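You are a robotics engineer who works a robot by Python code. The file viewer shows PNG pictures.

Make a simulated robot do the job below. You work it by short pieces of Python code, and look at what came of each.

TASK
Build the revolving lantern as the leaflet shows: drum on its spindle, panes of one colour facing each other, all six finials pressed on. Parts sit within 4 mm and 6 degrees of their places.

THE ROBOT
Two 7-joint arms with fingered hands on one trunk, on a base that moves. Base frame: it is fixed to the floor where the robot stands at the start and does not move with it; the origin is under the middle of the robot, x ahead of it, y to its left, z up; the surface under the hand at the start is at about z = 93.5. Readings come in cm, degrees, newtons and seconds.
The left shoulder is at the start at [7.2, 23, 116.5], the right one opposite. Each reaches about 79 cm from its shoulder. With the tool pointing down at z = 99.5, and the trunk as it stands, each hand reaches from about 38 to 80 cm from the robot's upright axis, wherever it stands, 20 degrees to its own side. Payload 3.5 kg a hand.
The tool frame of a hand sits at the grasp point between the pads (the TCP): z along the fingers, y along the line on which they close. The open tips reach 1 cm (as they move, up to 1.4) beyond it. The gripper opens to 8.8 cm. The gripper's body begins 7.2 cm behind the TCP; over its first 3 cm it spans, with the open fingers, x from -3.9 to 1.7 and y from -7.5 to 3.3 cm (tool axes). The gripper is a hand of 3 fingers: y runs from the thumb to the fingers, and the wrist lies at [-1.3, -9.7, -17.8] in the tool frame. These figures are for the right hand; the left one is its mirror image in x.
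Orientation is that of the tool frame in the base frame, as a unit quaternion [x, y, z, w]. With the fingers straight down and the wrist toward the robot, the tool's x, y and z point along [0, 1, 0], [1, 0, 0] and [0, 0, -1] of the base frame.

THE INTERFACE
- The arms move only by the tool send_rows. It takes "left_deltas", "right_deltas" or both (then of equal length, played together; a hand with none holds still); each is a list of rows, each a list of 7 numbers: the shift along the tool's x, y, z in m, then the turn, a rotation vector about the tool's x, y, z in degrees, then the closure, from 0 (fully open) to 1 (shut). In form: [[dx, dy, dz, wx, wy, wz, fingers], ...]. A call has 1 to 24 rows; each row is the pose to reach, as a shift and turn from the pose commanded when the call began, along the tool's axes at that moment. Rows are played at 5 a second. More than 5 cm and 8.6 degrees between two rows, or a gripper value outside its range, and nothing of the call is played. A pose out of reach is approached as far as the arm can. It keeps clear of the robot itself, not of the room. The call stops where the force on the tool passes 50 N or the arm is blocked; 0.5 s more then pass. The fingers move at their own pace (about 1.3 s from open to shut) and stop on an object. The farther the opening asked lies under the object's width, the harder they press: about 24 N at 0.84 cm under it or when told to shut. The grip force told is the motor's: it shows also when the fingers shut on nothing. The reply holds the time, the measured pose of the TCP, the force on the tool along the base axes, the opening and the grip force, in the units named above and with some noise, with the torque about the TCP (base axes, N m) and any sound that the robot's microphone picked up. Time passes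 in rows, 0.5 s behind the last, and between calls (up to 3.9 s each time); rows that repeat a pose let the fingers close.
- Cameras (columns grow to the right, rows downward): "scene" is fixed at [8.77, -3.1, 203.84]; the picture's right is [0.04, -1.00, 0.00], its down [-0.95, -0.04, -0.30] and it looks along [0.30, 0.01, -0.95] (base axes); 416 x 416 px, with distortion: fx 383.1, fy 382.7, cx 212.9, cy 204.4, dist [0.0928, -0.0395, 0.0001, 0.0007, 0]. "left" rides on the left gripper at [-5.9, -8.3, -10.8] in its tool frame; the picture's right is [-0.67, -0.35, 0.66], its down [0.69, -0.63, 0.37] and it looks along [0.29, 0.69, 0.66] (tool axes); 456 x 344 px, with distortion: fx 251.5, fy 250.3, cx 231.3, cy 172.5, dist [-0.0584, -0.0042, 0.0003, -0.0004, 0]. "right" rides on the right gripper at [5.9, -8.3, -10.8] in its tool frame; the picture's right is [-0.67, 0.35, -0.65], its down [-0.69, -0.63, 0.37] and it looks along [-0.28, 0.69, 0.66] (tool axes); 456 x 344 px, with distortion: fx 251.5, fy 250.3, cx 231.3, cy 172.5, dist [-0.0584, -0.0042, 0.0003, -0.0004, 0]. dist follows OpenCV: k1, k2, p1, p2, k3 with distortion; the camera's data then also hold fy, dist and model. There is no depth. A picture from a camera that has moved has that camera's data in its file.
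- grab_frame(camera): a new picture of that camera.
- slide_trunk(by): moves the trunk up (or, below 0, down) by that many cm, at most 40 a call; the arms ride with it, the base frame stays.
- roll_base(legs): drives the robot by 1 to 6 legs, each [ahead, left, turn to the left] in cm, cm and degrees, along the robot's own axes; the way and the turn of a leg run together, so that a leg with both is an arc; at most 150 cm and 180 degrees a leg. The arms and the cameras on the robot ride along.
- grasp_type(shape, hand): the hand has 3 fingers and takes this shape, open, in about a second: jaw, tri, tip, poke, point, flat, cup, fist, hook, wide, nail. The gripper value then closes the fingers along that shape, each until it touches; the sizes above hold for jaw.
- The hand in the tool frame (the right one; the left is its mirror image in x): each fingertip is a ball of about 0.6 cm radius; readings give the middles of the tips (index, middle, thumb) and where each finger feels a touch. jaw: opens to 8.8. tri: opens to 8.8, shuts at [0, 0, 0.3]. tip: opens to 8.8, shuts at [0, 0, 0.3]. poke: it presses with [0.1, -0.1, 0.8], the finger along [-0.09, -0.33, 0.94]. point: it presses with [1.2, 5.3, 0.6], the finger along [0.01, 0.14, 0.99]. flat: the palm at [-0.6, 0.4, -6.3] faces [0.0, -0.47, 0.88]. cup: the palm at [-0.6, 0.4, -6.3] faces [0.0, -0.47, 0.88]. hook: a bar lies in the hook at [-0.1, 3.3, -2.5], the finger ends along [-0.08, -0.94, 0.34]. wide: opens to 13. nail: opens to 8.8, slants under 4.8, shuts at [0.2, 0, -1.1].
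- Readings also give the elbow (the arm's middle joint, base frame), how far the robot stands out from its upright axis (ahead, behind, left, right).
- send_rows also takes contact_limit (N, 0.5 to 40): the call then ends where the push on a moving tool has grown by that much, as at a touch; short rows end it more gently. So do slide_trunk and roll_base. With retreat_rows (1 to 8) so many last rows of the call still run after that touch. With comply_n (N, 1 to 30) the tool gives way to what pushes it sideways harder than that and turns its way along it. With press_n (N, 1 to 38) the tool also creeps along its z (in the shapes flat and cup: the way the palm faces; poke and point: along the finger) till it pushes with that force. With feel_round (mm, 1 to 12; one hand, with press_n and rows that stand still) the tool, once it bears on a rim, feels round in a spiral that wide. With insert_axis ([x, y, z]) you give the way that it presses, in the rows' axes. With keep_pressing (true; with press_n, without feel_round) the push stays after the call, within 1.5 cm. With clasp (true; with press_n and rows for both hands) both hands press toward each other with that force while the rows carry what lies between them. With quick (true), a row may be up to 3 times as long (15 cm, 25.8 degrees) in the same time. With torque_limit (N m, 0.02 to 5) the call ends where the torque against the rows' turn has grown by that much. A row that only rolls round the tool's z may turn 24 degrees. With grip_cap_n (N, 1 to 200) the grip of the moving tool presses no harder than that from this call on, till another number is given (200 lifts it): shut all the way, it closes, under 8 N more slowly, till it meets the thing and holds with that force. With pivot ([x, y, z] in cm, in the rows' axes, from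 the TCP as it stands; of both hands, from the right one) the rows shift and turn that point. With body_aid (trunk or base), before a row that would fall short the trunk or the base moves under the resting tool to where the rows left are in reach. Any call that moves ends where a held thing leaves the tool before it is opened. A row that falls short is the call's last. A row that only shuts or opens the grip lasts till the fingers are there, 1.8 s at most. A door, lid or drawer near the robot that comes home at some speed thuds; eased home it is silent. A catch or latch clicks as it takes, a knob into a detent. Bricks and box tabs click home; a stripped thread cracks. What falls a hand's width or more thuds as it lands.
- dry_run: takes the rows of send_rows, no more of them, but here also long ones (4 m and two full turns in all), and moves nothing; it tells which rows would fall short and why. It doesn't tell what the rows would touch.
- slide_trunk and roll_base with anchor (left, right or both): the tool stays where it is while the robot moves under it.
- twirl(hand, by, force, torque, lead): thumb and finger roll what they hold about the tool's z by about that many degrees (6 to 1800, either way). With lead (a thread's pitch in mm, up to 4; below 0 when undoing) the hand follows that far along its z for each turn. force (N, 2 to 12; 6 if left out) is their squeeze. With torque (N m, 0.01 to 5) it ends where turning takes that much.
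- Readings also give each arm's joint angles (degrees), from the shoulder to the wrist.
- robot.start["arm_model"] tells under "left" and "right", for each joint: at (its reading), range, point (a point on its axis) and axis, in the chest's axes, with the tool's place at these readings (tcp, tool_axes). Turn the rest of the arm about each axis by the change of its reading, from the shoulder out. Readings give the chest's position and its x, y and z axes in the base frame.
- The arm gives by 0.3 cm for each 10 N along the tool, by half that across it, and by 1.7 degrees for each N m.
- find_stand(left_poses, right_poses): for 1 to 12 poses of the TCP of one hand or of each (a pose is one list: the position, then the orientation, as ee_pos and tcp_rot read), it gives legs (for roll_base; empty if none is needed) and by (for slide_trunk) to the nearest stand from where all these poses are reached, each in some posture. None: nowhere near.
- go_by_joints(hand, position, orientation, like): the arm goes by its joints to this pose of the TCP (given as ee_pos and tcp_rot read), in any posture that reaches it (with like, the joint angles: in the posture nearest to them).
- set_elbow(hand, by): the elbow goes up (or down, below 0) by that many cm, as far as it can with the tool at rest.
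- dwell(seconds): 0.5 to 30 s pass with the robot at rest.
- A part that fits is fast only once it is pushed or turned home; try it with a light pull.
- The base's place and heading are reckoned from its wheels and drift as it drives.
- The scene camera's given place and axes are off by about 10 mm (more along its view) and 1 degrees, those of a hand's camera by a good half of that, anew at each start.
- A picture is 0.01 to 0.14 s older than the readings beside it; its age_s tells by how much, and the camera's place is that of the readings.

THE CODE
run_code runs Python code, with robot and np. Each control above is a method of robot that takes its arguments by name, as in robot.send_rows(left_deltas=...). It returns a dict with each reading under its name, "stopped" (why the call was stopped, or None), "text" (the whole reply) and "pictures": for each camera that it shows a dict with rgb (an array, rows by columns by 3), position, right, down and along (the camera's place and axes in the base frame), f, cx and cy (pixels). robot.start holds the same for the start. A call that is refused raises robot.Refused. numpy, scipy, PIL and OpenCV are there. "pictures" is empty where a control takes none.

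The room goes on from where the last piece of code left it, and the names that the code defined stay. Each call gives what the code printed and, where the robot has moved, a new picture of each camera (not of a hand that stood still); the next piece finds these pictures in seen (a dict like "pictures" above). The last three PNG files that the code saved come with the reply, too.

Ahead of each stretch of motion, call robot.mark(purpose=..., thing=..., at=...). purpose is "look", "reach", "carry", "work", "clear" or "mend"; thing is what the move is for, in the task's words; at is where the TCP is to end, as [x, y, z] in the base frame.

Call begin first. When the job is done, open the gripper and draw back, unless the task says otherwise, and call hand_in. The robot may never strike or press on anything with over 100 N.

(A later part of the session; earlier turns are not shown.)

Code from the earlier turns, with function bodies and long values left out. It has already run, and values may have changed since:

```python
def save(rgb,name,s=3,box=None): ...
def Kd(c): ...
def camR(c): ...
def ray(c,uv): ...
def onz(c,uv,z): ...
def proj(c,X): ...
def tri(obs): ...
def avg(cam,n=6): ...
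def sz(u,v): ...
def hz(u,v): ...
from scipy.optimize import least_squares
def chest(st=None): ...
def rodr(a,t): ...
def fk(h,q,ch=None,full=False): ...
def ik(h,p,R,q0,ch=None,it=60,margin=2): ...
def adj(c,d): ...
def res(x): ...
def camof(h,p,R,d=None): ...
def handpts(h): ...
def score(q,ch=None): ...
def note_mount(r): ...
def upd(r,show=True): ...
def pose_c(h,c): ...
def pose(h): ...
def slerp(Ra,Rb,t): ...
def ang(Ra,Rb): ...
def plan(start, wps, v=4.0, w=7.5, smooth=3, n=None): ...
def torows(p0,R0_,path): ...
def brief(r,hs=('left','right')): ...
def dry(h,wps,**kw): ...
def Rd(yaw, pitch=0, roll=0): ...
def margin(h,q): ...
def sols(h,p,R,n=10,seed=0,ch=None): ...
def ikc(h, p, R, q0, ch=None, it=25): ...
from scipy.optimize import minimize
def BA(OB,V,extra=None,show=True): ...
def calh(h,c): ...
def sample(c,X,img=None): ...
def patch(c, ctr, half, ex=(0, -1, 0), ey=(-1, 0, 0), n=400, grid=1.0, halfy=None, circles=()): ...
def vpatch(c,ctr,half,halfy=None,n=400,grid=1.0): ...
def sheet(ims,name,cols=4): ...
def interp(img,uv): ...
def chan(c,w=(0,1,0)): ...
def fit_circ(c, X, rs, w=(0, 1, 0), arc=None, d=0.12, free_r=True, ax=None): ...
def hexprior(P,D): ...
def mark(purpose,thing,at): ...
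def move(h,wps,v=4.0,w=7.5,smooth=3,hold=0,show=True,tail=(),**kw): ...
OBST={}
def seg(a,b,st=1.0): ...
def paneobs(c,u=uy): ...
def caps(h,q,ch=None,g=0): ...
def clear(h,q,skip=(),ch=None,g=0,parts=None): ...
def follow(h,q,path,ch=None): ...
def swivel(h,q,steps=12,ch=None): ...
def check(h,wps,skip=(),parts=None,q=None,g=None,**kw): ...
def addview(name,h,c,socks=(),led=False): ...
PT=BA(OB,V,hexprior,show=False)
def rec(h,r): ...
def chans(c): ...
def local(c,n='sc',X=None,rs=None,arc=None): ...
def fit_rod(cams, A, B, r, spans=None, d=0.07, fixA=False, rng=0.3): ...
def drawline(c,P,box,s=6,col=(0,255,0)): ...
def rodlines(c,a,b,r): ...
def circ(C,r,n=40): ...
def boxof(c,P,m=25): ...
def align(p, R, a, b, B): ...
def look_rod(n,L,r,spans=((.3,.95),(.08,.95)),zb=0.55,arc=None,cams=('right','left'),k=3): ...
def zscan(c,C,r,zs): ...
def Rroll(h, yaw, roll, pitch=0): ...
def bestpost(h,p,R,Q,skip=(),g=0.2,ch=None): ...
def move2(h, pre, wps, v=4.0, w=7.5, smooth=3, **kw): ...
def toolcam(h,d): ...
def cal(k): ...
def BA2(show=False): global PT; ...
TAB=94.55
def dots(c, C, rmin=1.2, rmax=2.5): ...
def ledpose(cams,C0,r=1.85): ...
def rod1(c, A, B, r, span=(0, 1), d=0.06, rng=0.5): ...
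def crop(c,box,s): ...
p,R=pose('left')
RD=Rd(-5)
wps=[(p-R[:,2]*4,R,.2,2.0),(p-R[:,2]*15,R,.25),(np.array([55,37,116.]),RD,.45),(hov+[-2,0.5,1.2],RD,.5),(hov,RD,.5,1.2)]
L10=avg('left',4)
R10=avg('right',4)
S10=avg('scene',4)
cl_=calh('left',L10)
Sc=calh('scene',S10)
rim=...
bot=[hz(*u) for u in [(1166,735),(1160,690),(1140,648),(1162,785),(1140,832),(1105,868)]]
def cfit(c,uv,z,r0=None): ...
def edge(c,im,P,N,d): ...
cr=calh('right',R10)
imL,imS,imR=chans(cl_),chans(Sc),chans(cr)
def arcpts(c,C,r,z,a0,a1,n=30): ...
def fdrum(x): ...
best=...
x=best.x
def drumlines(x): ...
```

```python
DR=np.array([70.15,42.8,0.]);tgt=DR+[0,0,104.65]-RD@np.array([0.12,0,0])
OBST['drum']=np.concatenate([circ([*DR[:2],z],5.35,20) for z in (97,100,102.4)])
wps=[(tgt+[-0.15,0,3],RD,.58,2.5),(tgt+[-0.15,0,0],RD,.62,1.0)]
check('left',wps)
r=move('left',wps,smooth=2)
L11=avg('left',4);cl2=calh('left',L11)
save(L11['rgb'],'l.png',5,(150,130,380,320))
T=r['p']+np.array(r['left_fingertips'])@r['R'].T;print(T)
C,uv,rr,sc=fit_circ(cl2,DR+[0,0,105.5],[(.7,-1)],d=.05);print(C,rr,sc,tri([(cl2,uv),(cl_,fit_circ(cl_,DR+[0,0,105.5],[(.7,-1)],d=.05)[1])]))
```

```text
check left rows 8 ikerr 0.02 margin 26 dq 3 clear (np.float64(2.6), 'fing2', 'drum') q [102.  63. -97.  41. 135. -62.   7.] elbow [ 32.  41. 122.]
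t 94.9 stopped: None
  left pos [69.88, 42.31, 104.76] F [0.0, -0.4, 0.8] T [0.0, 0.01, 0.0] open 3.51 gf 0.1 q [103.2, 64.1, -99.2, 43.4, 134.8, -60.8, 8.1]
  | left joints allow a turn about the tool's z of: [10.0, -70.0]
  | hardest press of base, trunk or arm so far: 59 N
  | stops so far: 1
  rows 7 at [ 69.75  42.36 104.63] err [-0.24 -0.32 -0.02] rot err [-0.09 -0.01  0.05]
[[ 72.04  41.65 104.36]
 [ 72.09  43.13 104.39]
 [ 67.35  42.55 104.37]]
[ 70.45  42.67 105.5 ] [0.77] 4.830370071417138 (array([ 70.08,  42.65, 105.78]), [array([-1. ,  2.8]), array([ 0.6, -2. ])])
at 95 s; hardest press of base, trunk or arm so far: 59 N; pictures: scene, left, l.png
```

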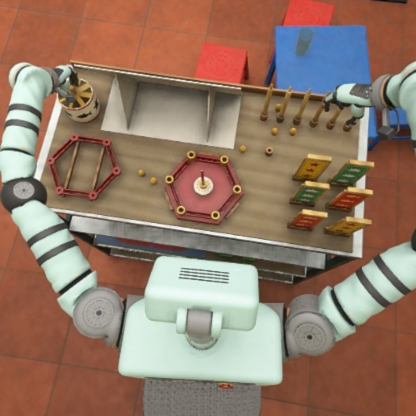

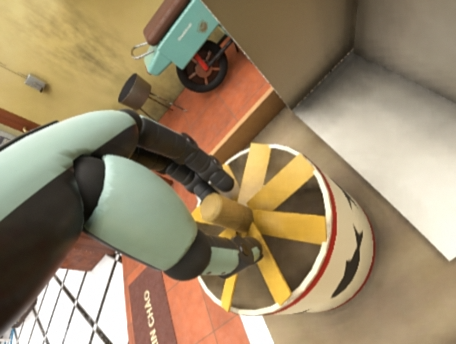

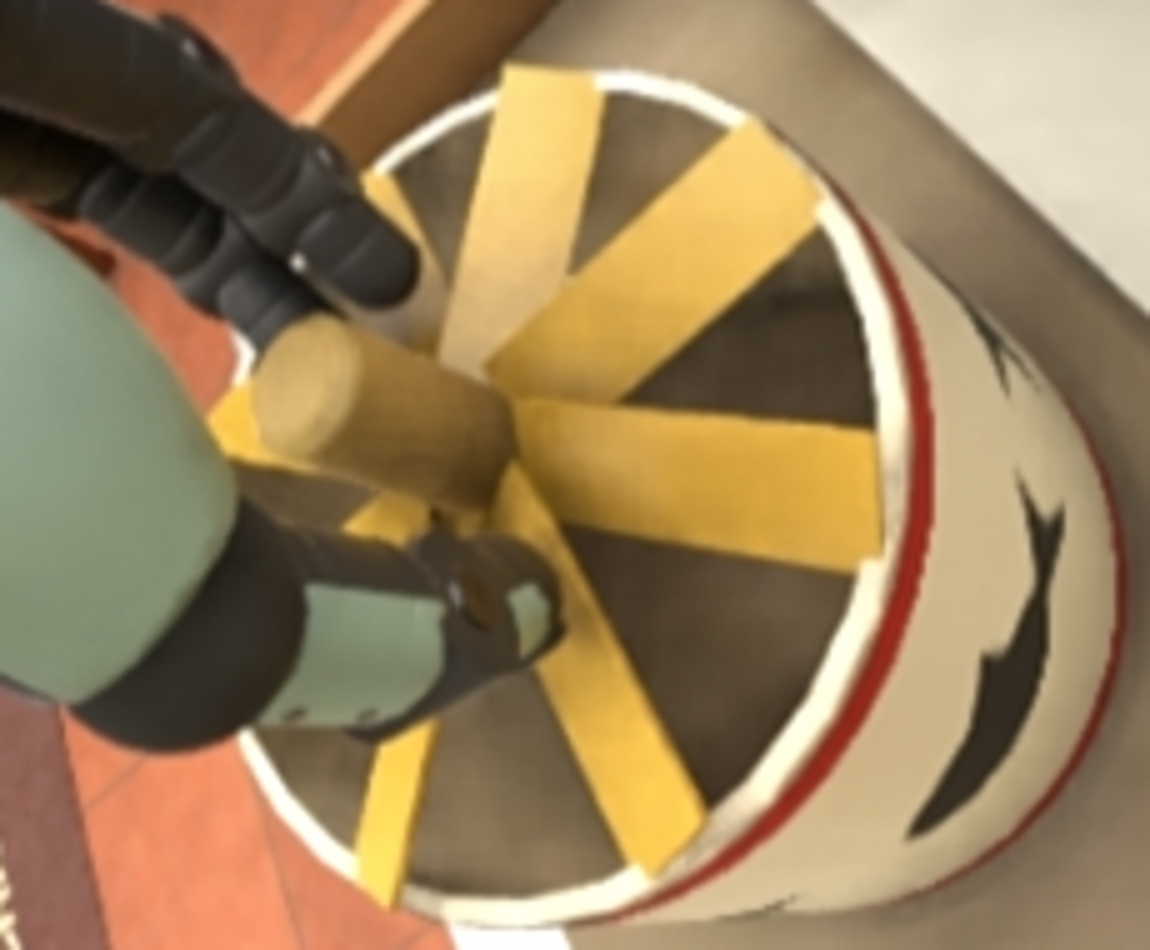

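```python
def cz(u,v,s,o): return [(u+.5)/s-.5+o[0],(v+.5)/s-.5+o[1]]
print('knob',tri([(cl2,cz(308,387,5,(150,130))),(cl_,hz(847,686))]))
for a,b in (((877,432),(613,349)),((752,115),(510,124)),((506,64),(300,65)),((655,876),(462,643)),((392,910),(272,672))):
    print(tri([(cl2,cz(*a,5,(150,130))),(cl_,cz(*b,5,(240,165)))]))
im2=chans(cl2)
for z in (102.1,102.4,102.7):
    def f(x):
        P,U=arcpts(cl2,x[:2],x[2],z,-180,180,80);return -edge(cl2,im2,P,U,.05).mean()
    x0=np.array([70.2,42.8,5.35]);s=minimize(f,x0,method='Nelder-Mead',options=dict(initial_simplex=np.r_[[x0],x0+np.eye(3)*.1]));print(z,s.x,s.fun)
print(onz(cl2,[cz(308,387,5,(150,130))],105.5),onz(cl2,[cz(308,387,5,(150,130))],105.8))
```

```text
knob (array([ 70.14,  42.72, 105.65]), [array([-0.6,  1.9]), array([ 0.4, -1.3])])
(array([ 66.48,  38.91, 103.02]), [array([-0.9,  1.8]), array([ 0.6, -1.2])])
(array([ 69.79,  37.4 , 103.64]), [array([-1.3,  1.4]), array([ 0.9, -0.9])])
(array([ 73.68,  39.  , 103.36]), [array([-1.1,  1.6]), array([ 0.8, -1.1])])
(array([ 65.19,  43.96, 101.79]), [array([0.2, 1. ]), array([-0.2, -0.7])])
(array([ 66.43,  46.47, 102.88]), [array([0.1, 0.8]), array([-0.1, -0.5])])
102.1 [70.3  42.65  5.39] -5.307814245013393
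102.4 [70.24 42.67  5.42] -5.998826671564657
102.7 [70.21 42.45  5.15] -5.474033441008009
[[ 70.34  42.71 105.5 ]] [[ 70.04  42.54 105.8 ]]
at 95 s; hardest press of base, trunk or arm so far: 59 N; pictures: none, as the robot has not moved
```

```python
tgt=np.array([70.2,42.6,104.6])
r=move('left',[(tgt,RD,.72)],smooth=2,tail=(.8,.95,.95,.95),grip_cap_n=12)
print(r['left_fingertips'])
L11=avg('left',4);cl2=calh('left',L11)
save(L11['rgb'],'l.png',5,(150,130,380,320))
```

```text
t 97.4 stopped: None
  left pos [70.26, 42.55, 104.71] F [-0.3, -0.4, 1.1] T [-0.01, -0.01, 0.0] open 1.29 gf 11.8 q [102.4, 62.3, -98.2, 39.7, 135.9, -62.0, 6.4]
  | left_mean force: [0.18, 0.07, 0.24]
  | left_touch: [[-0.43, 0.88, 0.38], [0.52, 0.48, 0.11], [-0.12, -0.62, 0.23]]
  | right_mean force: [0.08, -0.16, 0.15]
  | left joints allow a turn about the tool's z of: [10.0, -70.0]
  | hardest press of base, trunk or arm so far: 59 N
  | stops so far: 1
  rows 6 at [ 70.22  42.62 104.46] err [ 0.02  0.02 -0.14] rot err [-0.19  0.08  0.06]
[[-0.66, 1.28, 0.28], [0.98, 0.86, 0.07], [0.14, -1.05, 0.1]]
at 97 s; hardest press of base, trunk or arm so far: 59 N; pictures: scene, left, l.png
```

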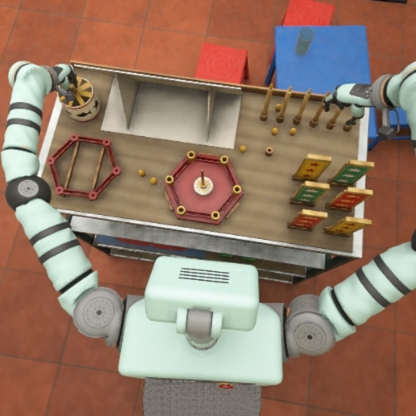

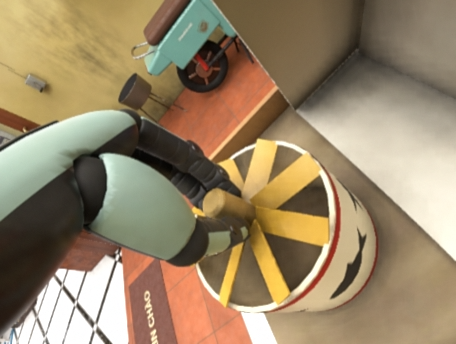

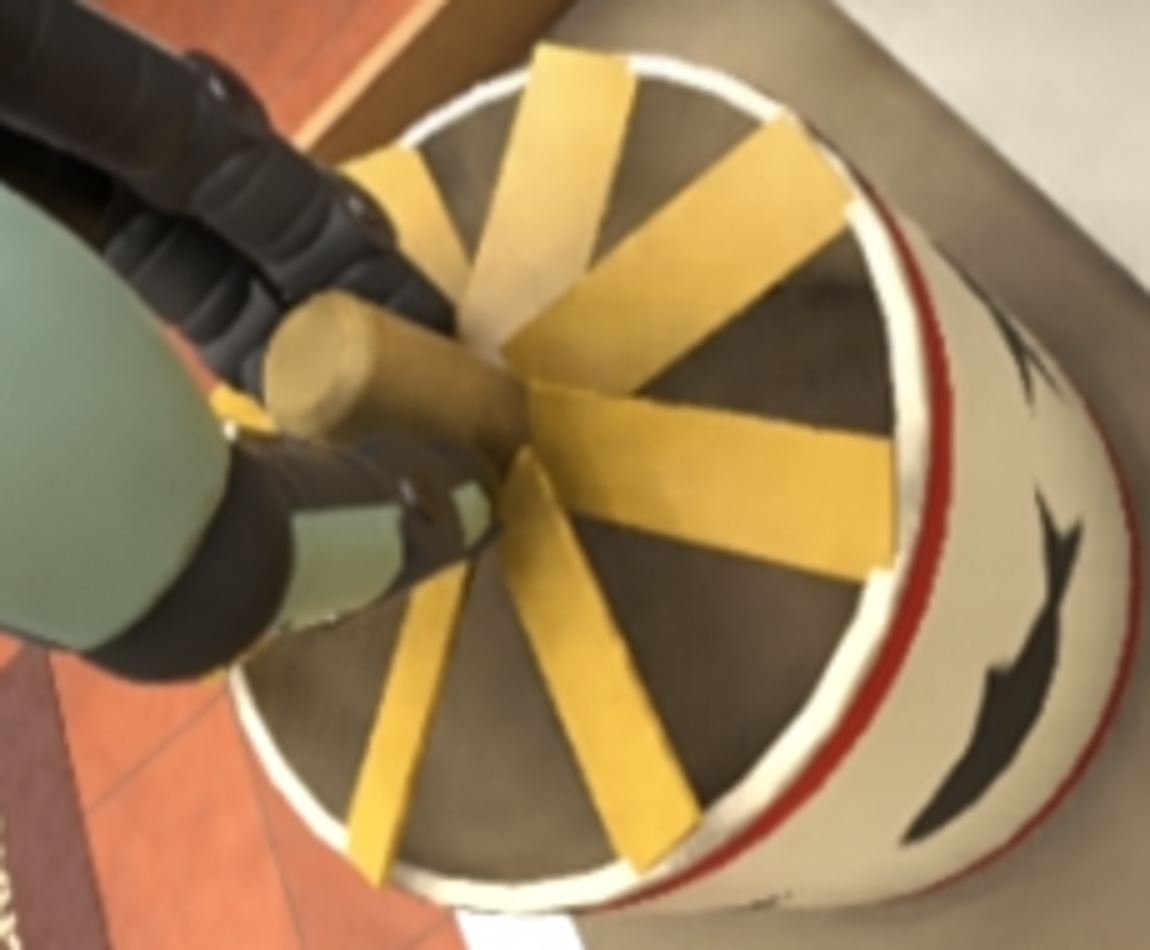

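```python
p,R=pose('left');drumT=R.T@(np.array([70.2,42.45,102.4])-p);print(drumT)
del OBST['drum']
HUB=PT['sc']+[0.12,0.05,0];RP=Rd(-25)
tgt=HUB*[1,1,0]+[0,0,119.0]-RP@drumT
g=.95
wps=[(p+[0,0.2,2.5],R,g,1.0),(np.array([65,44.5,109.]),R,g,2.5),(np.array([54,41,116.5]),Rd(-10),g,3.5),(np.array([47,16,122.3]),Rd(-20),g,3.5),(tgt+[0,0,.8],RP,g,3),(tgt,RP,g,.8)]
q,cl,e=check('left',wps)
mn=min(min(np.linalg.norm(OBST[k][:,None]-np.concatenate([circ(a+b@drumT-[0,0,dz],5.4,24) for dz in (0,4,7.9)])[None],axis=2).min() for k in ('stand','spindle')) for a,b,_ in plan((p,R,g),wps));print(mn)
assert cl>2 and e<.1 and mn>0.9
mark('carry','drum',[*HUB[:2],111])
r=move('left',wps)
L11=avg('left',4);R11=avg('right',4)
save(L11['rgb'],'l.png',3);save(R11['rgb'],'r.png',6,(0,0,170,160))
```

```text
[-0.16 -0.01  2.06]
check left rows 24 ikerr 0.01 margin 26 dq 9 clear (np.float64(3.8), 'wrist', 'stand') q [144.  59. -96. 106. 127. -75.  74.] elbow [ 26.  35. 138.]
2.5878462968896927
t 103.3 stopped: None
  left pos [45.42, 3.01, 120.98] F [-0.3, 1.0, -0.5] T [0.01, 0.01, -0.02] open 1.17 gf 12.1 q [144.6, 59.6, -97.1, 106.4, 127.3, -73.6, 73.2]
  | left_touch: [[-0.36, 0.94, 0.3], [0.53, 0.48, 0.1], [-0.09, -0.47, 0.14]]
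  | left joints allow a turn about the tool's z of: [80.0, -80.0]
  | hardest press of base, trunk or arm so far: 59 N
  | stops so far: 1
  rows 24 at [ 45.44   3.1  121.08] err [ 0.19 -0.02  0.02] rot err [ 0.16 -0.36  0.21]
at 103 s; hardest press of base, trunk or arm so far: 59 N; pictures: scene, left, l.png, r.png
```

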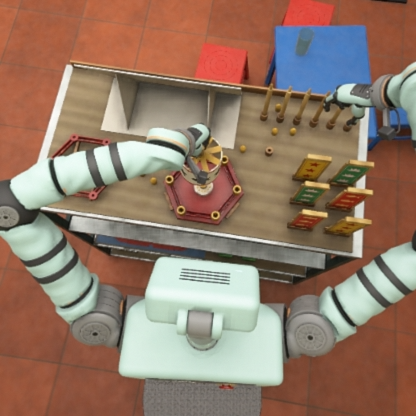

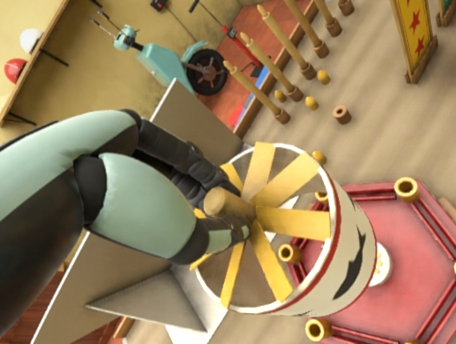

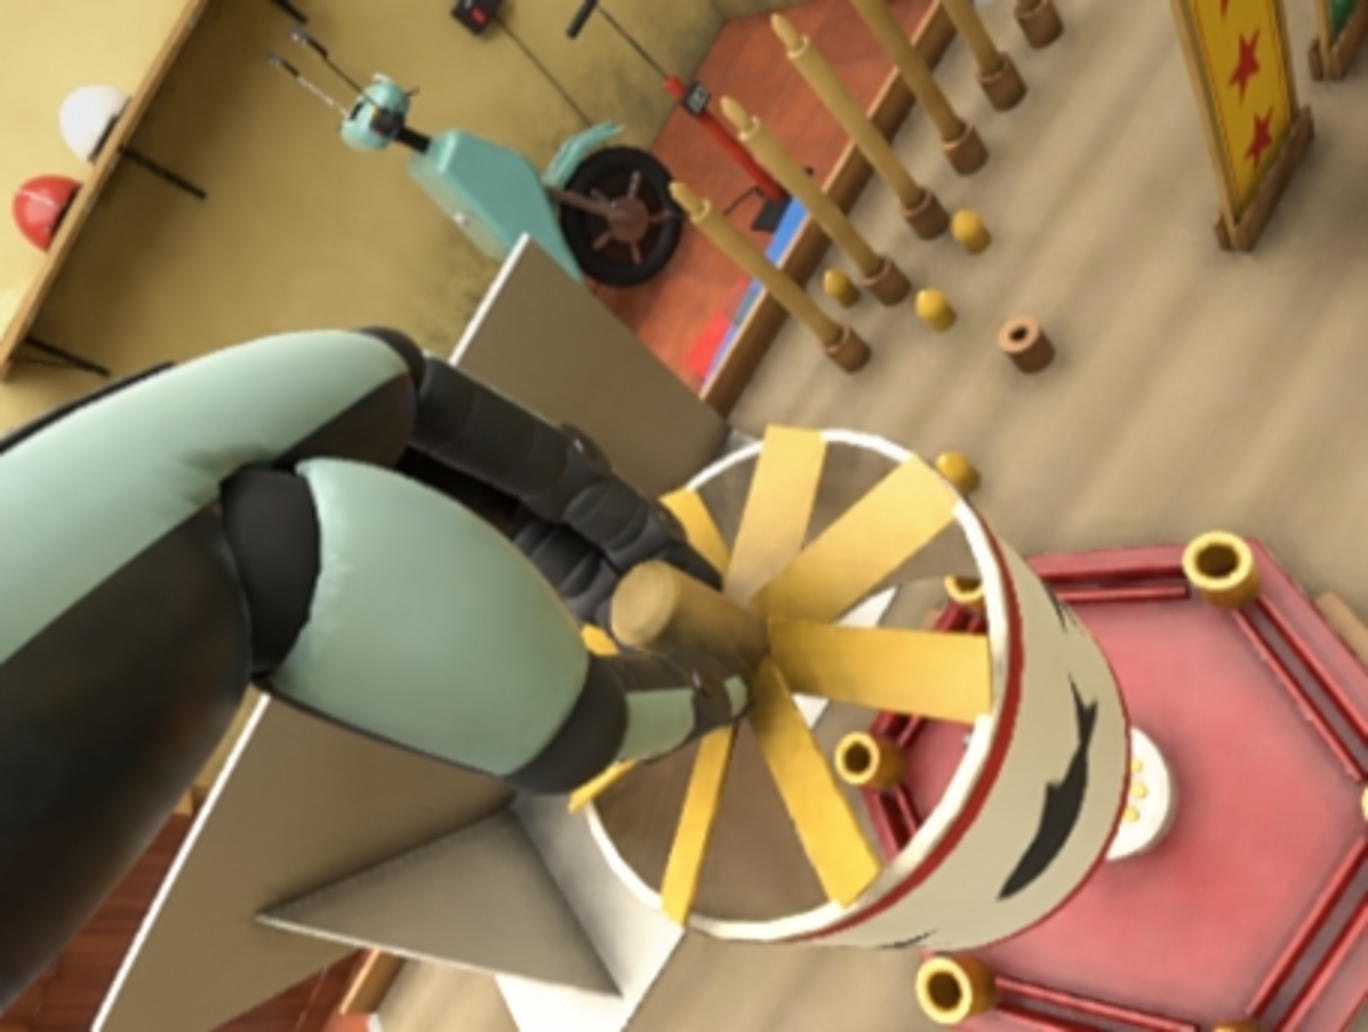

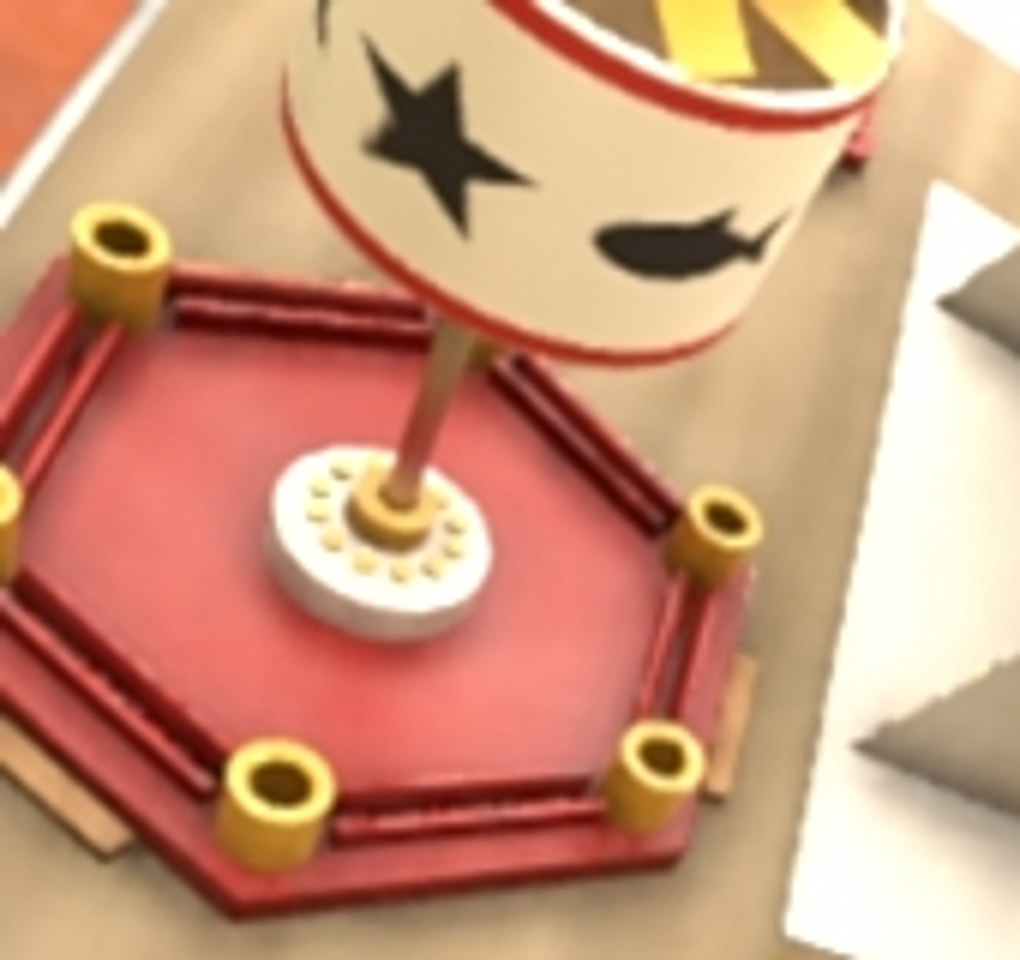

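```python
def localn(c,ns,show=True):
    E=np.array([local(c,n)[1] for n in ns]);e=np.median(E,0) if len(ns)>2 else E.mean(0)
    if show: print('  shifts',E[:,:2].round(2).tolist())
    c=dict(c);c['position']=c['position']-e;return c,e
HUB=PT['sc'].copy()
def ringpts(C,nv,r,c,a0,a1,n=40):
    v=c['position']-C;u=v-nv*(v@nv);u/=np.linalg.norm(u);w=np.cross(nv,u);t=np.radians(np.linspace(a0,a1,n))
    U=np.cos(t)[:,None]*u+np.sin(t)[:,None]*w;return C+r*U,U
def inimg(c,P,m=3):
    uv=proj(c,P);h,w=c['rgb'].shape[:2];return (uv[:,0]>m)&(uv[:,0]<w-m)&(uv[:,1]>m)&(uv[:,1]<h-m)
def fit_drum(cl,cr,C0,n0=(0,0),H=7.95,r=5.38):
    il,ir=chans(cl),chans(cr)
    def par(x): nv=np.r_[x[3]/8,x[4]/8,1.];nv/=np.linalg.norm(nv);return x[:3],nv
    def f(x):
        C,nv=par(x);s=0
        P,U=ringpts(C,nv,r,cl,50,150,40);s+=edge(cl,il,P,U,.05).mean()*.5
        P,U=ringpts(C,nv,r,cl,-150,-50,40);s+=edge(cl,il,P,U,.05).mean()*.5
        P,U=ringpts(C-nv*H,nv,r,cl,-55,55);s+=edge(cl,il,P,U,.07).mean()
        P,U=ringpts(C-nv*H,nv,r,cr,-75,75);s+=edge(cr,ir,P,U,.1).mean()
        for a in (-81,81):
            P=np.array([ringpts(C-nv*h,nv,r,cr,a,a,1)[0][0] for h in np.linspace(.6,H-.6,20)]);U=ringpts(C,nv,r,cr,a,a,1)[1];m=inimg(cr,P);s+=.5*(edge(cr,ir,P,U,.08)*m).sum()/max(m.sum(),8)
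        return -s
    x0=np.r_[C0,n0[0]*8,n0[1]*8];rg=np.random.default_rng(0)
    b=min((minimize(f,xx,method='Nelder-Mead',options=dict(initial_simplex=np.r_[[xx],xx+np.eye(5)*.12],xatol=3e-3,fatol=1e-3)) for xx in [x0]+[x0+rg.normal(0,.15,5) for _ in range(6)]),key=lambda s:s.fun)
    C,nv=par(b.x);print('drum top centre',C-HUB,'axis',nv,'tilt',np.degrees(np.arccos(nv[2])).round(1),round(b.fun,1))
    L=lambda c:[ringpts(C,nv,r,c,-180,180,60)[0],ringpts(C-nv*H,nv,r,c,-100,100,60)[0],seg(C,C+nv*3.2),seg(HUB,HUB+[0,0,10.55])]
    sheet([drawline(cl,L(cl),(170,125,400,330),4),drawline(cr,L(cr),(20,0,170,120),6)],'a.png',2);return C,nv
cl_,e1=localn(calh('left',L11),('s1','s2','s5'));cr,e2=localn(calh('right',R11),('s0','s1','s3','s5'))
p,R=pose('left');C,nv=fit_drum(cl_,cr,p-e1+R@drumT)
crs,_=localn(calh('right',R10),('s0','s1','s3','s5'));print('spindle',rod1(crs,HUB+[0,0,9],HUB+[0,0,.6],.4,rng=.25))
```

```text
shifts [[-0.02, 0.0], [-0.07, 0.0], [-0.02, -0.04]]
  shifts [[0.01, -0.09], [0.01, -0.1], [0.08, -0.15], [0.03, -0.11]]
drum top centre [ 0.2   0.31 20.46] axis [-0.03 -0.02  1.  ] tilt 2.2 -20.0
  shifts [[0.04, -0.04], [0.05, -0.07], [0.13, -0.08], [0.09, -0.04]]
spindle (array([ 1.  , -0.06,  0.  ]), array([0.03, 0.03]), np.float64(9.780819394982863))
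at 103 s; hardest press of base, trunk or arm so far: 59 N; pictures: a.png
```

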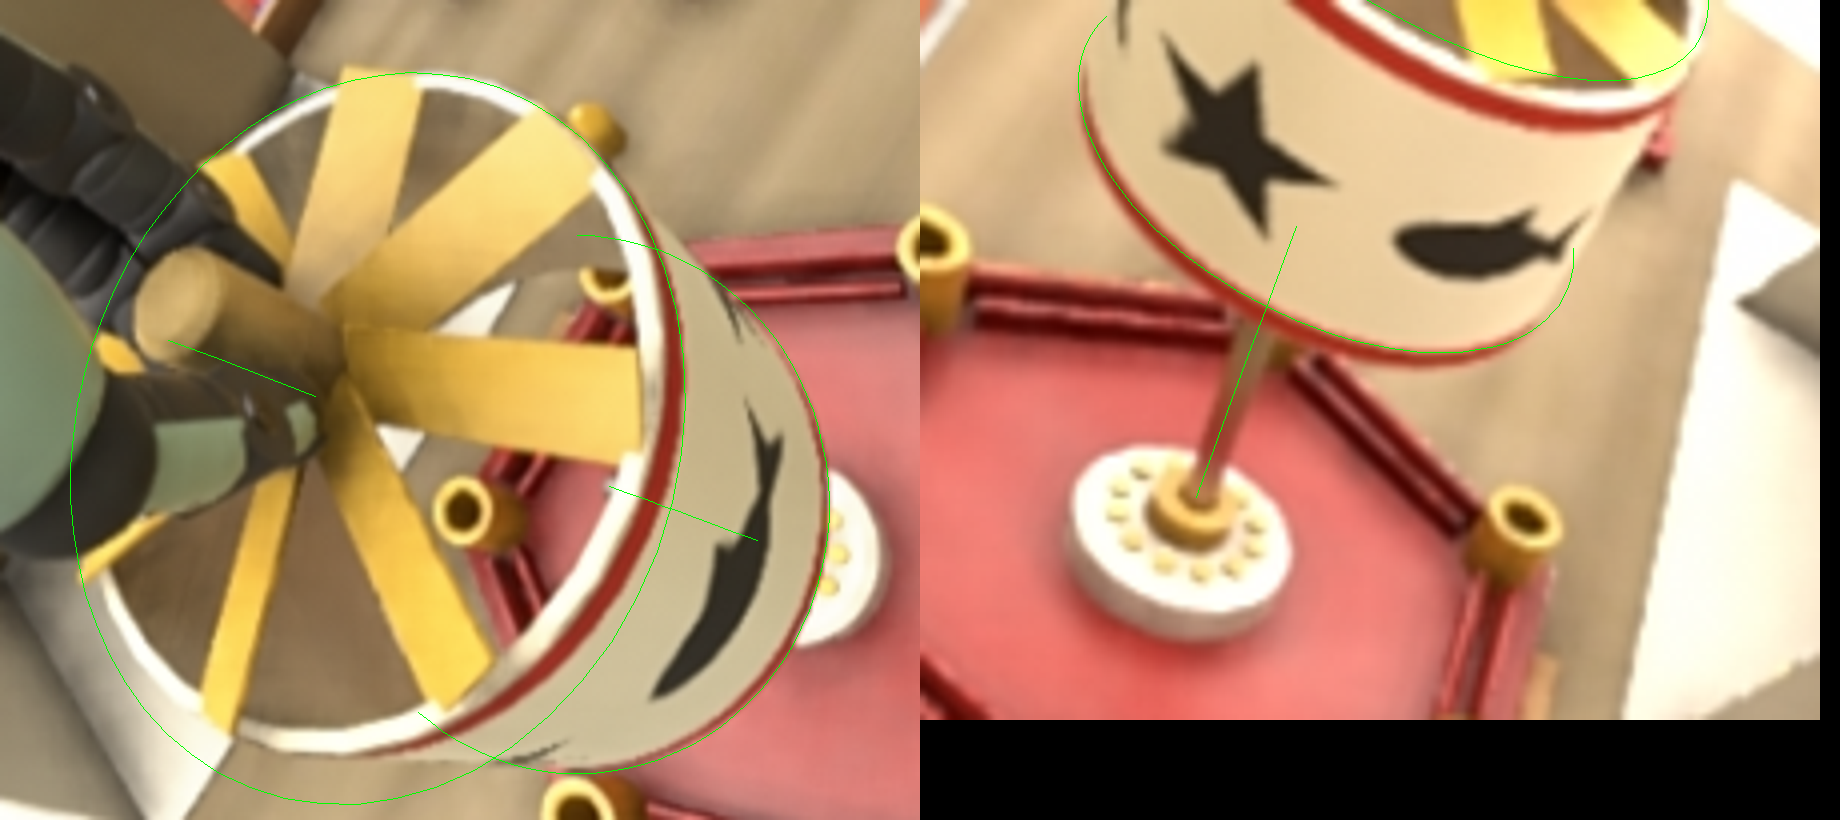

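```python
knobT=np.array([-0.17,0.2,0.25]);tgt=HUB*[1,1,0]+[0,0,113.6]+e1-RP@knobT*[1,1,0]
r=move('left',[(tgt+[0,0,3],RP,g,1.5),(tgt,RP,g,.6)],smooth=2,contact_limit=2.5)
L11=avg('left',4);R11=avg('right',4)
cl_,e1=localn(calh('left',L11),('s5','s2'));cr,e2=localn(calh('right',R11),('s0','s1','s3','s5'))
sheet([crop(L11,(170,125,400,330),4),crop(R11,(20,0,170,136),6)],'a.png',2)
sheet([vpatch(c,HUB+[0,0,11],7,9,n=700) for c in (cl_,cr)],'b.png')
```

```text
t 106.8 stopped: None
  left pos [44.81, 3.29, 113.46] F [0.2, 0.1, -0.7] T [-0.04, 0.0, 0.02] open 1.24 gf 12.3 q [139.2, 59.7, -99.9, 116.9, 113.4, -65.8, 81.8]
  | left_touch: [[-0.35, 0.99, 0.31], [0.51, 0.41, 0.1], [-0.14, -0.67, 0.17]]
  | left joints allow a turn about the tool's z of: [100.0, -90.0]
  | hardest press of base, trunk or arm so far: 59 N
  | stops so far: 1
  rows 10 at [ 44.74   3.27 113.46] err [-0.18  0.11 -0.14] rot err [0.23 0.22 0.03]
  shifts [[-0.09, 0.09], [-0.09, 0.08]]
  shifts [[-0.0, -0.1], [0.0, -0.12], [0.08, -0.15], [0.03, -0.11]]
at 107 s; hardest press of base, trunk or arm so far: 59 N; pictures: scene, left, a.png, b.png
```

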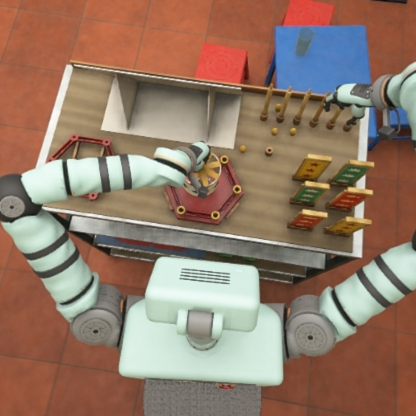

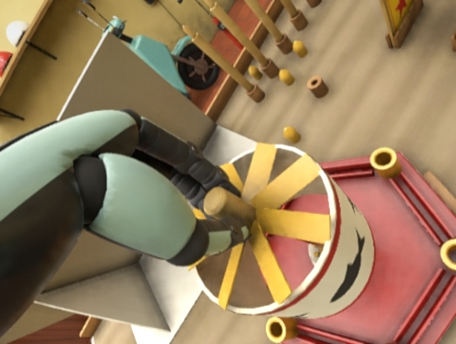

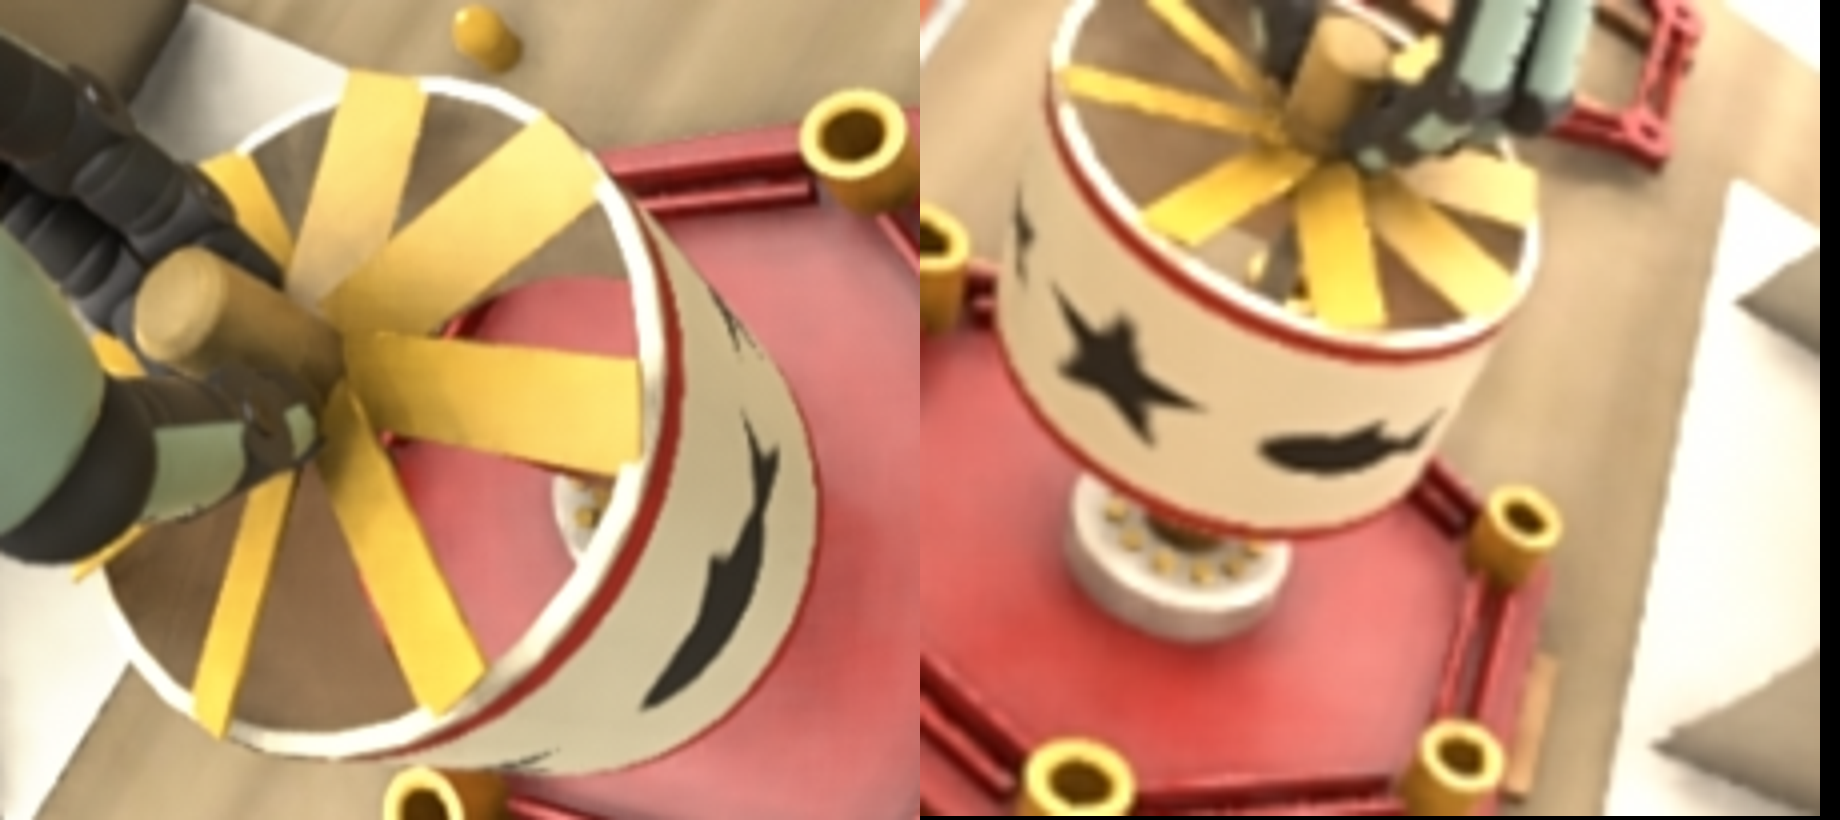

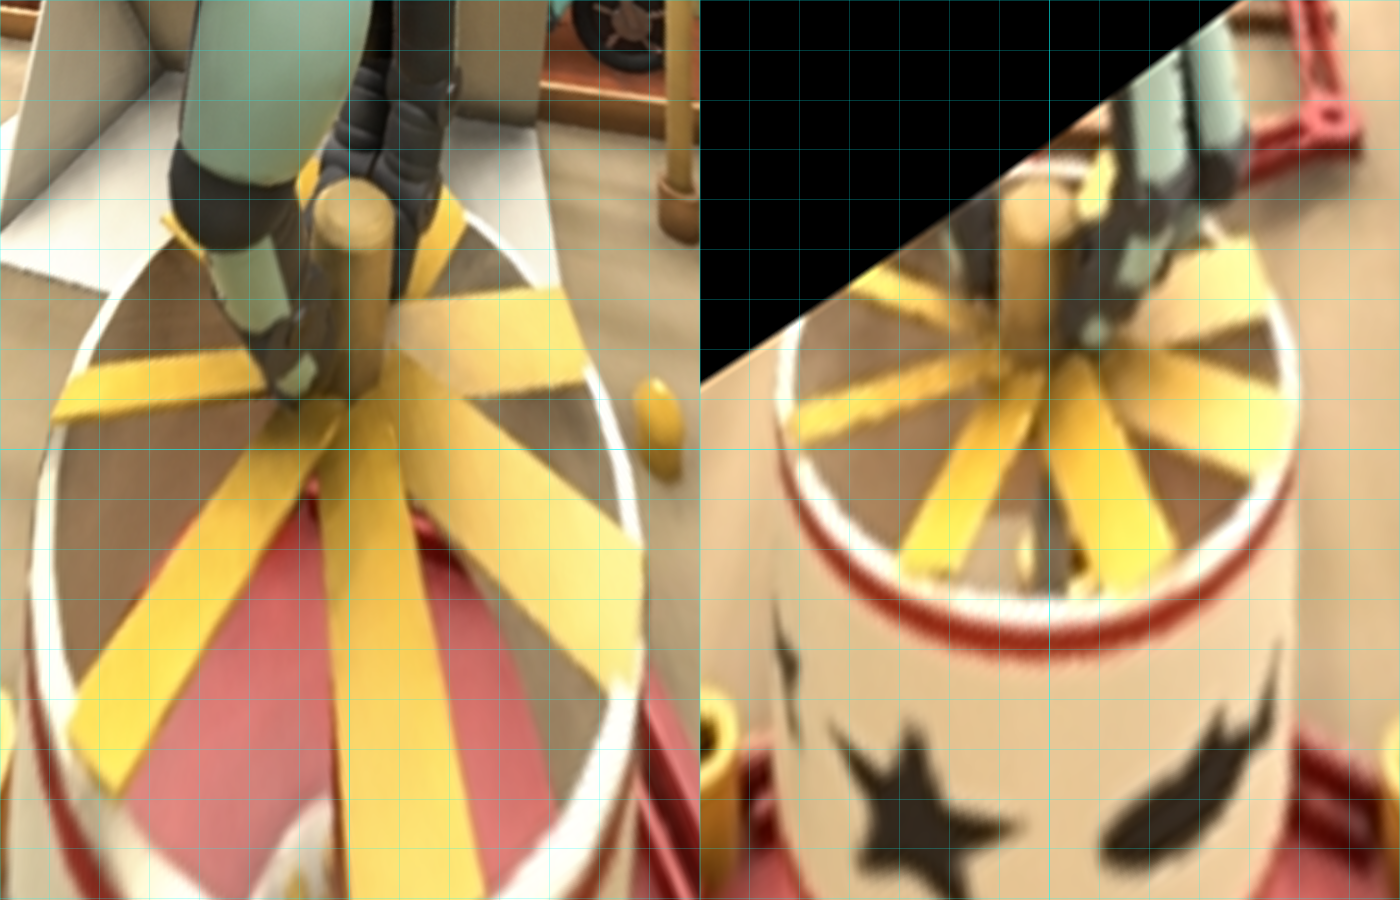

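```python
def fit_rim(cams,C0,r0=5.25,show=True):
    ims=[chan(c,(0,0,1)) for c in cams]
    def par(x): nv=np.r_[x[3]/8,x[4]/8,1.];nv/=np.linalg.norm(nv);return x[:3],nv,x[5]
    def f(x):
        C,nv,r=par(x);s=0
        for c,im in zip(cams,ims):
            P,U=ringpts(C,nv,r,c,-180,180,120);m=inimg(c,P)
            v=interp(im,proj(c,P));a=np.maximum(interp(im,proj(c,P+U*.25-nv*.15)),interp(im,proj(c,P-U*.25)))
            s+=np.mean(np.clip(v-a,0,None)*m*(v>170))
        return -s
    x0=np.r_[C0,0,0,r0];rg=np.random.default_rng(0)
    b=min((minimize(f,xx,method='Nelder-Mead',options=dict(initial_simplex=np.r_[[xx],xx+np.eye(6)*.1],xatol=3e-3,fatol=1e-2)) for xx in [x0]+[x0+rg.normal(0,.15,6)*[1,1,1,2,2,.3] for _ in range(7)]),key=lambda s:s.fun)
    C,nv,r=par(b.x);print('rim centre',C-HUB,'axis',nv,'tilt',np.degrees(np.arccos(nv[2])).round(1),'r',round(r,2),round(b.fun,1))
    L=lambda c:[ringpts(C,nv,r,c,-180,180,60)[0],ringpts(C-nv*7.95,nv,5.38,c,-100,100,60)[0],seg(C,C+nv*3.2),seg(HUB,HUB+[0,0,10.55])]
    if show: sheet([drawline(c,L(c),boxof(c,L(c),10),max(2,int(800/(boxof(c,L(c),10)[2]-boxof(c,L(c),10)[0])))) for c in cams],'a.png',2)
    return C,nv
p,R=pose('left');C,nv=fit_rim([cl_,cr],HUB+[-.2,.25,12.4])
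```

```text
rim centre [-0.22  0.09 12.87] axis [ 0.02 -0.07  1.  ] tilt 4.3 r 5.04 -88.2
at 107 s; hardest press of base, trunk or arm so far: 59 N; pictures: a.png
```

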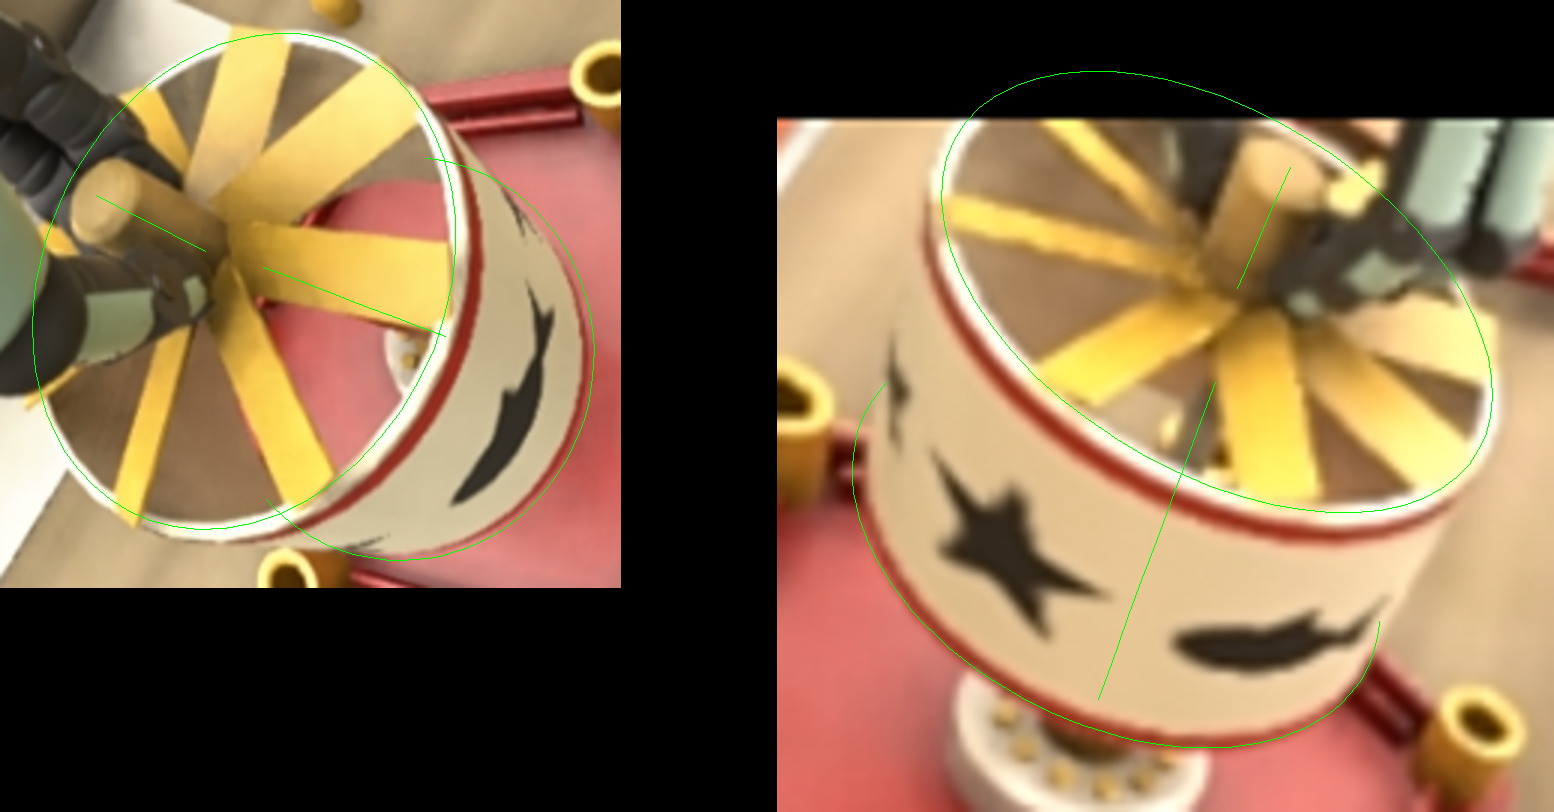

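```python
pn,Rn=align(p-e1,R,C,C-nv,HUB+[0.03,0,11.5]);pn=pn+e1;print(pn-p)
rimT=R.T@(C+e1-p)
mark('work','drum',pn-[0,0,3])
r=move('left',[(pn,Rn,g,.25),(pn-[0,0,5],Rn,g,.3)],w=1.5,smooth=1,contact_limit=2.0)
L11=avg('left',4);R11=avg('right',4)
cl_,e1=localn(calh('left',L11),('s5','s2'));cr,e2=localn(calh('right',R11),('s0','s1','s3','s5'))
p,R=pose('left');print('pred',p-e1+R@rimT-HUB);C,nv=fit_rim([cl_,cr],p-e1+R@rimT,5.04)
```

```text
[ 0.22  0.02 -0.38]
t 110.4 stopped: stopped in row 16 (left hand): the force on the tool changed by as much as was asked; the commanded pose now lies on the row's line, as far along as the tool got
  left pos [45.17, 3.18, 109.93] F [-0.3, 0.3, 1.0] T [-0.03, 0.01, -0.01] open 1.03 gf 12.4 q [134.9, 61.0, -101.5, 121.8, 100.8, -58.7, 88.1]
  | left_touch: [[-0.45, 0.85, 0.33], [0.52, 0.31, 0.23], [-0.06, -0.7, 0.22]]
  | left joints allow a turn about the tool's z of: [100.0, -100.0]
  | hardest press of base, trunk or arm so far: 59 N
  | stops so far: 1
  | stopped in row 16 (left hand): the force on the tool changed by as much as was asked; the commanded pose now lies on the row's line, as far along as the tool got
  rows 20 at [ 45.07   3.2  109.9 ] err [ 0.11 -0.08  1.82] rot err [-0.02  0.26  0.03]
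  shifts [[-0.14, 0.08], [-0.16, 0.02]]
  shifts [[-0.01, -0.09], [0.0, -0.11], [0.07, -0.15], [0.03, -0.1]]
pred [ 0.2  -0.06  9.32]
rim centre [ 0.12 -0.11  9.38] axis [-0.02  0.01  1.  ] tilt 1.3 r 5.02 -113.3
at 110 s; hardest press of base, trunk or arm so far: 59 N; pictures: scene, left, a.png
```

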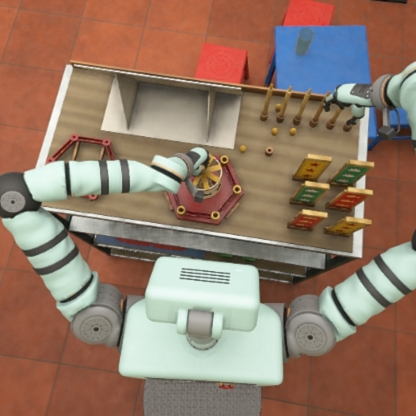

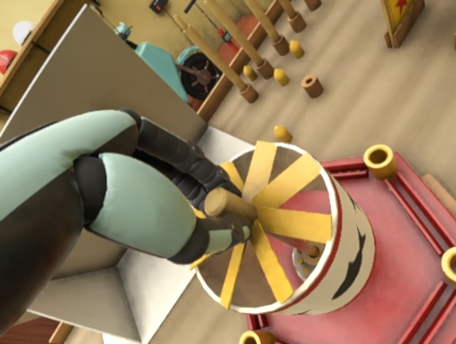

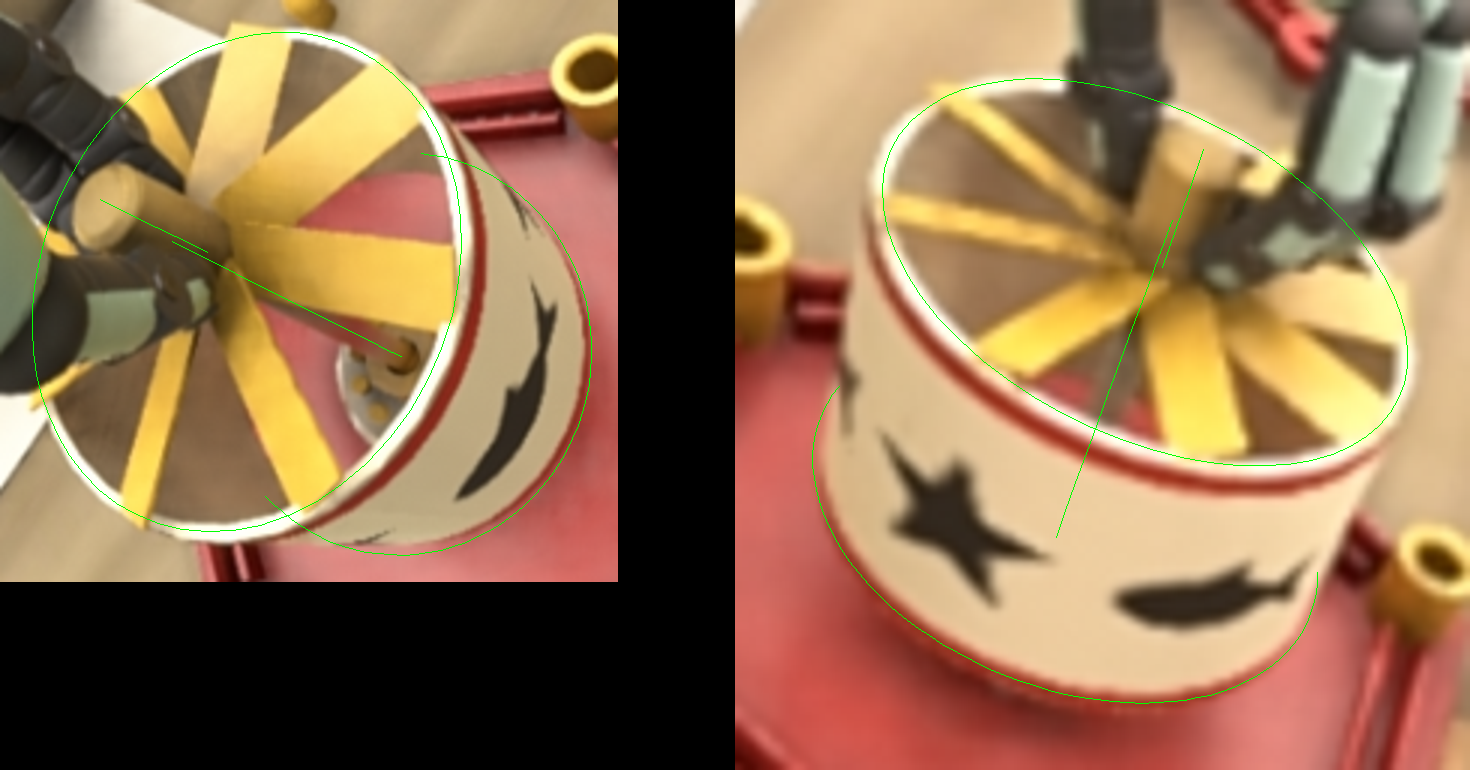

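```python
z0=p[2]
r=move('left',[(p+[-0.08,0.06,-1.2],R,g,.2)],smooth=1,contact_limit=4.0)
print('sank',z0-r['p'][2])
L11=avg('left',4);R11=avg('right',4)
cl_,e1=localn(calh('left',L11),('s5',));cr,e2=localn(calh('right',R11),('s0','s1','s3','s5'))
p,R=pose('left');print('pred',p-e1+R@rimT-HUB);C,nv=fit_rim([cl_,cr],p-e1+R@rimT,5.04)
```

```text
t 111.5 stopped: stopped in row 3 (left hand): the force on the tool changed by as much as was asked; the commanded pose now lies on the row's line, as far along as the tool got
  left pos [45.14, 3.2, 109.9] F [0.1, 0.0, 1.7] T [-0.01, -0.04, -0.03] open 1.03 gf 12.0 q [134.9, 61.0, -101.5, 121.9, 100.7, -58.7, 88.2]
  | left_touch: [[-0.45, 0.84, 0.32], [0.49, 0.39, 0.07], [-0.03, -0.75, 0.24]]
  | left joints allow a turn about the tool's z of: [110.0, -100.0]
  | hardest press of base, trunk or arm so far: 59 N
  | stops so far: 1
  | stopped in row 3 (left hand): the force on the tool changed by as much as was asked; the commanded pose now lies on the row's line, as far along as the tool got
  rows 7 at [ 45.04   3.22 109.87] err [ 0.05 -0.04  1.17] rot err [-0.01 -0.03  0.01]
sank 0.02521177355848181
  shifts [[-0.14, 0.08]]
  shifts [[0.0, -0.09], [0.01, -0.09], [0.07, -0.14], [0.02, -0.11]]
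pred [ 0.16 -0.07  9.3 ]
rim centre [ 0.07 -0.11  9.39] axis [-0.03  0.01  1.  ] tilt 1.6 r 5.02 -113.1
at 111 s; hardest press of base, trunk or arm so far: 59 N; pictures: scene, a.png
```

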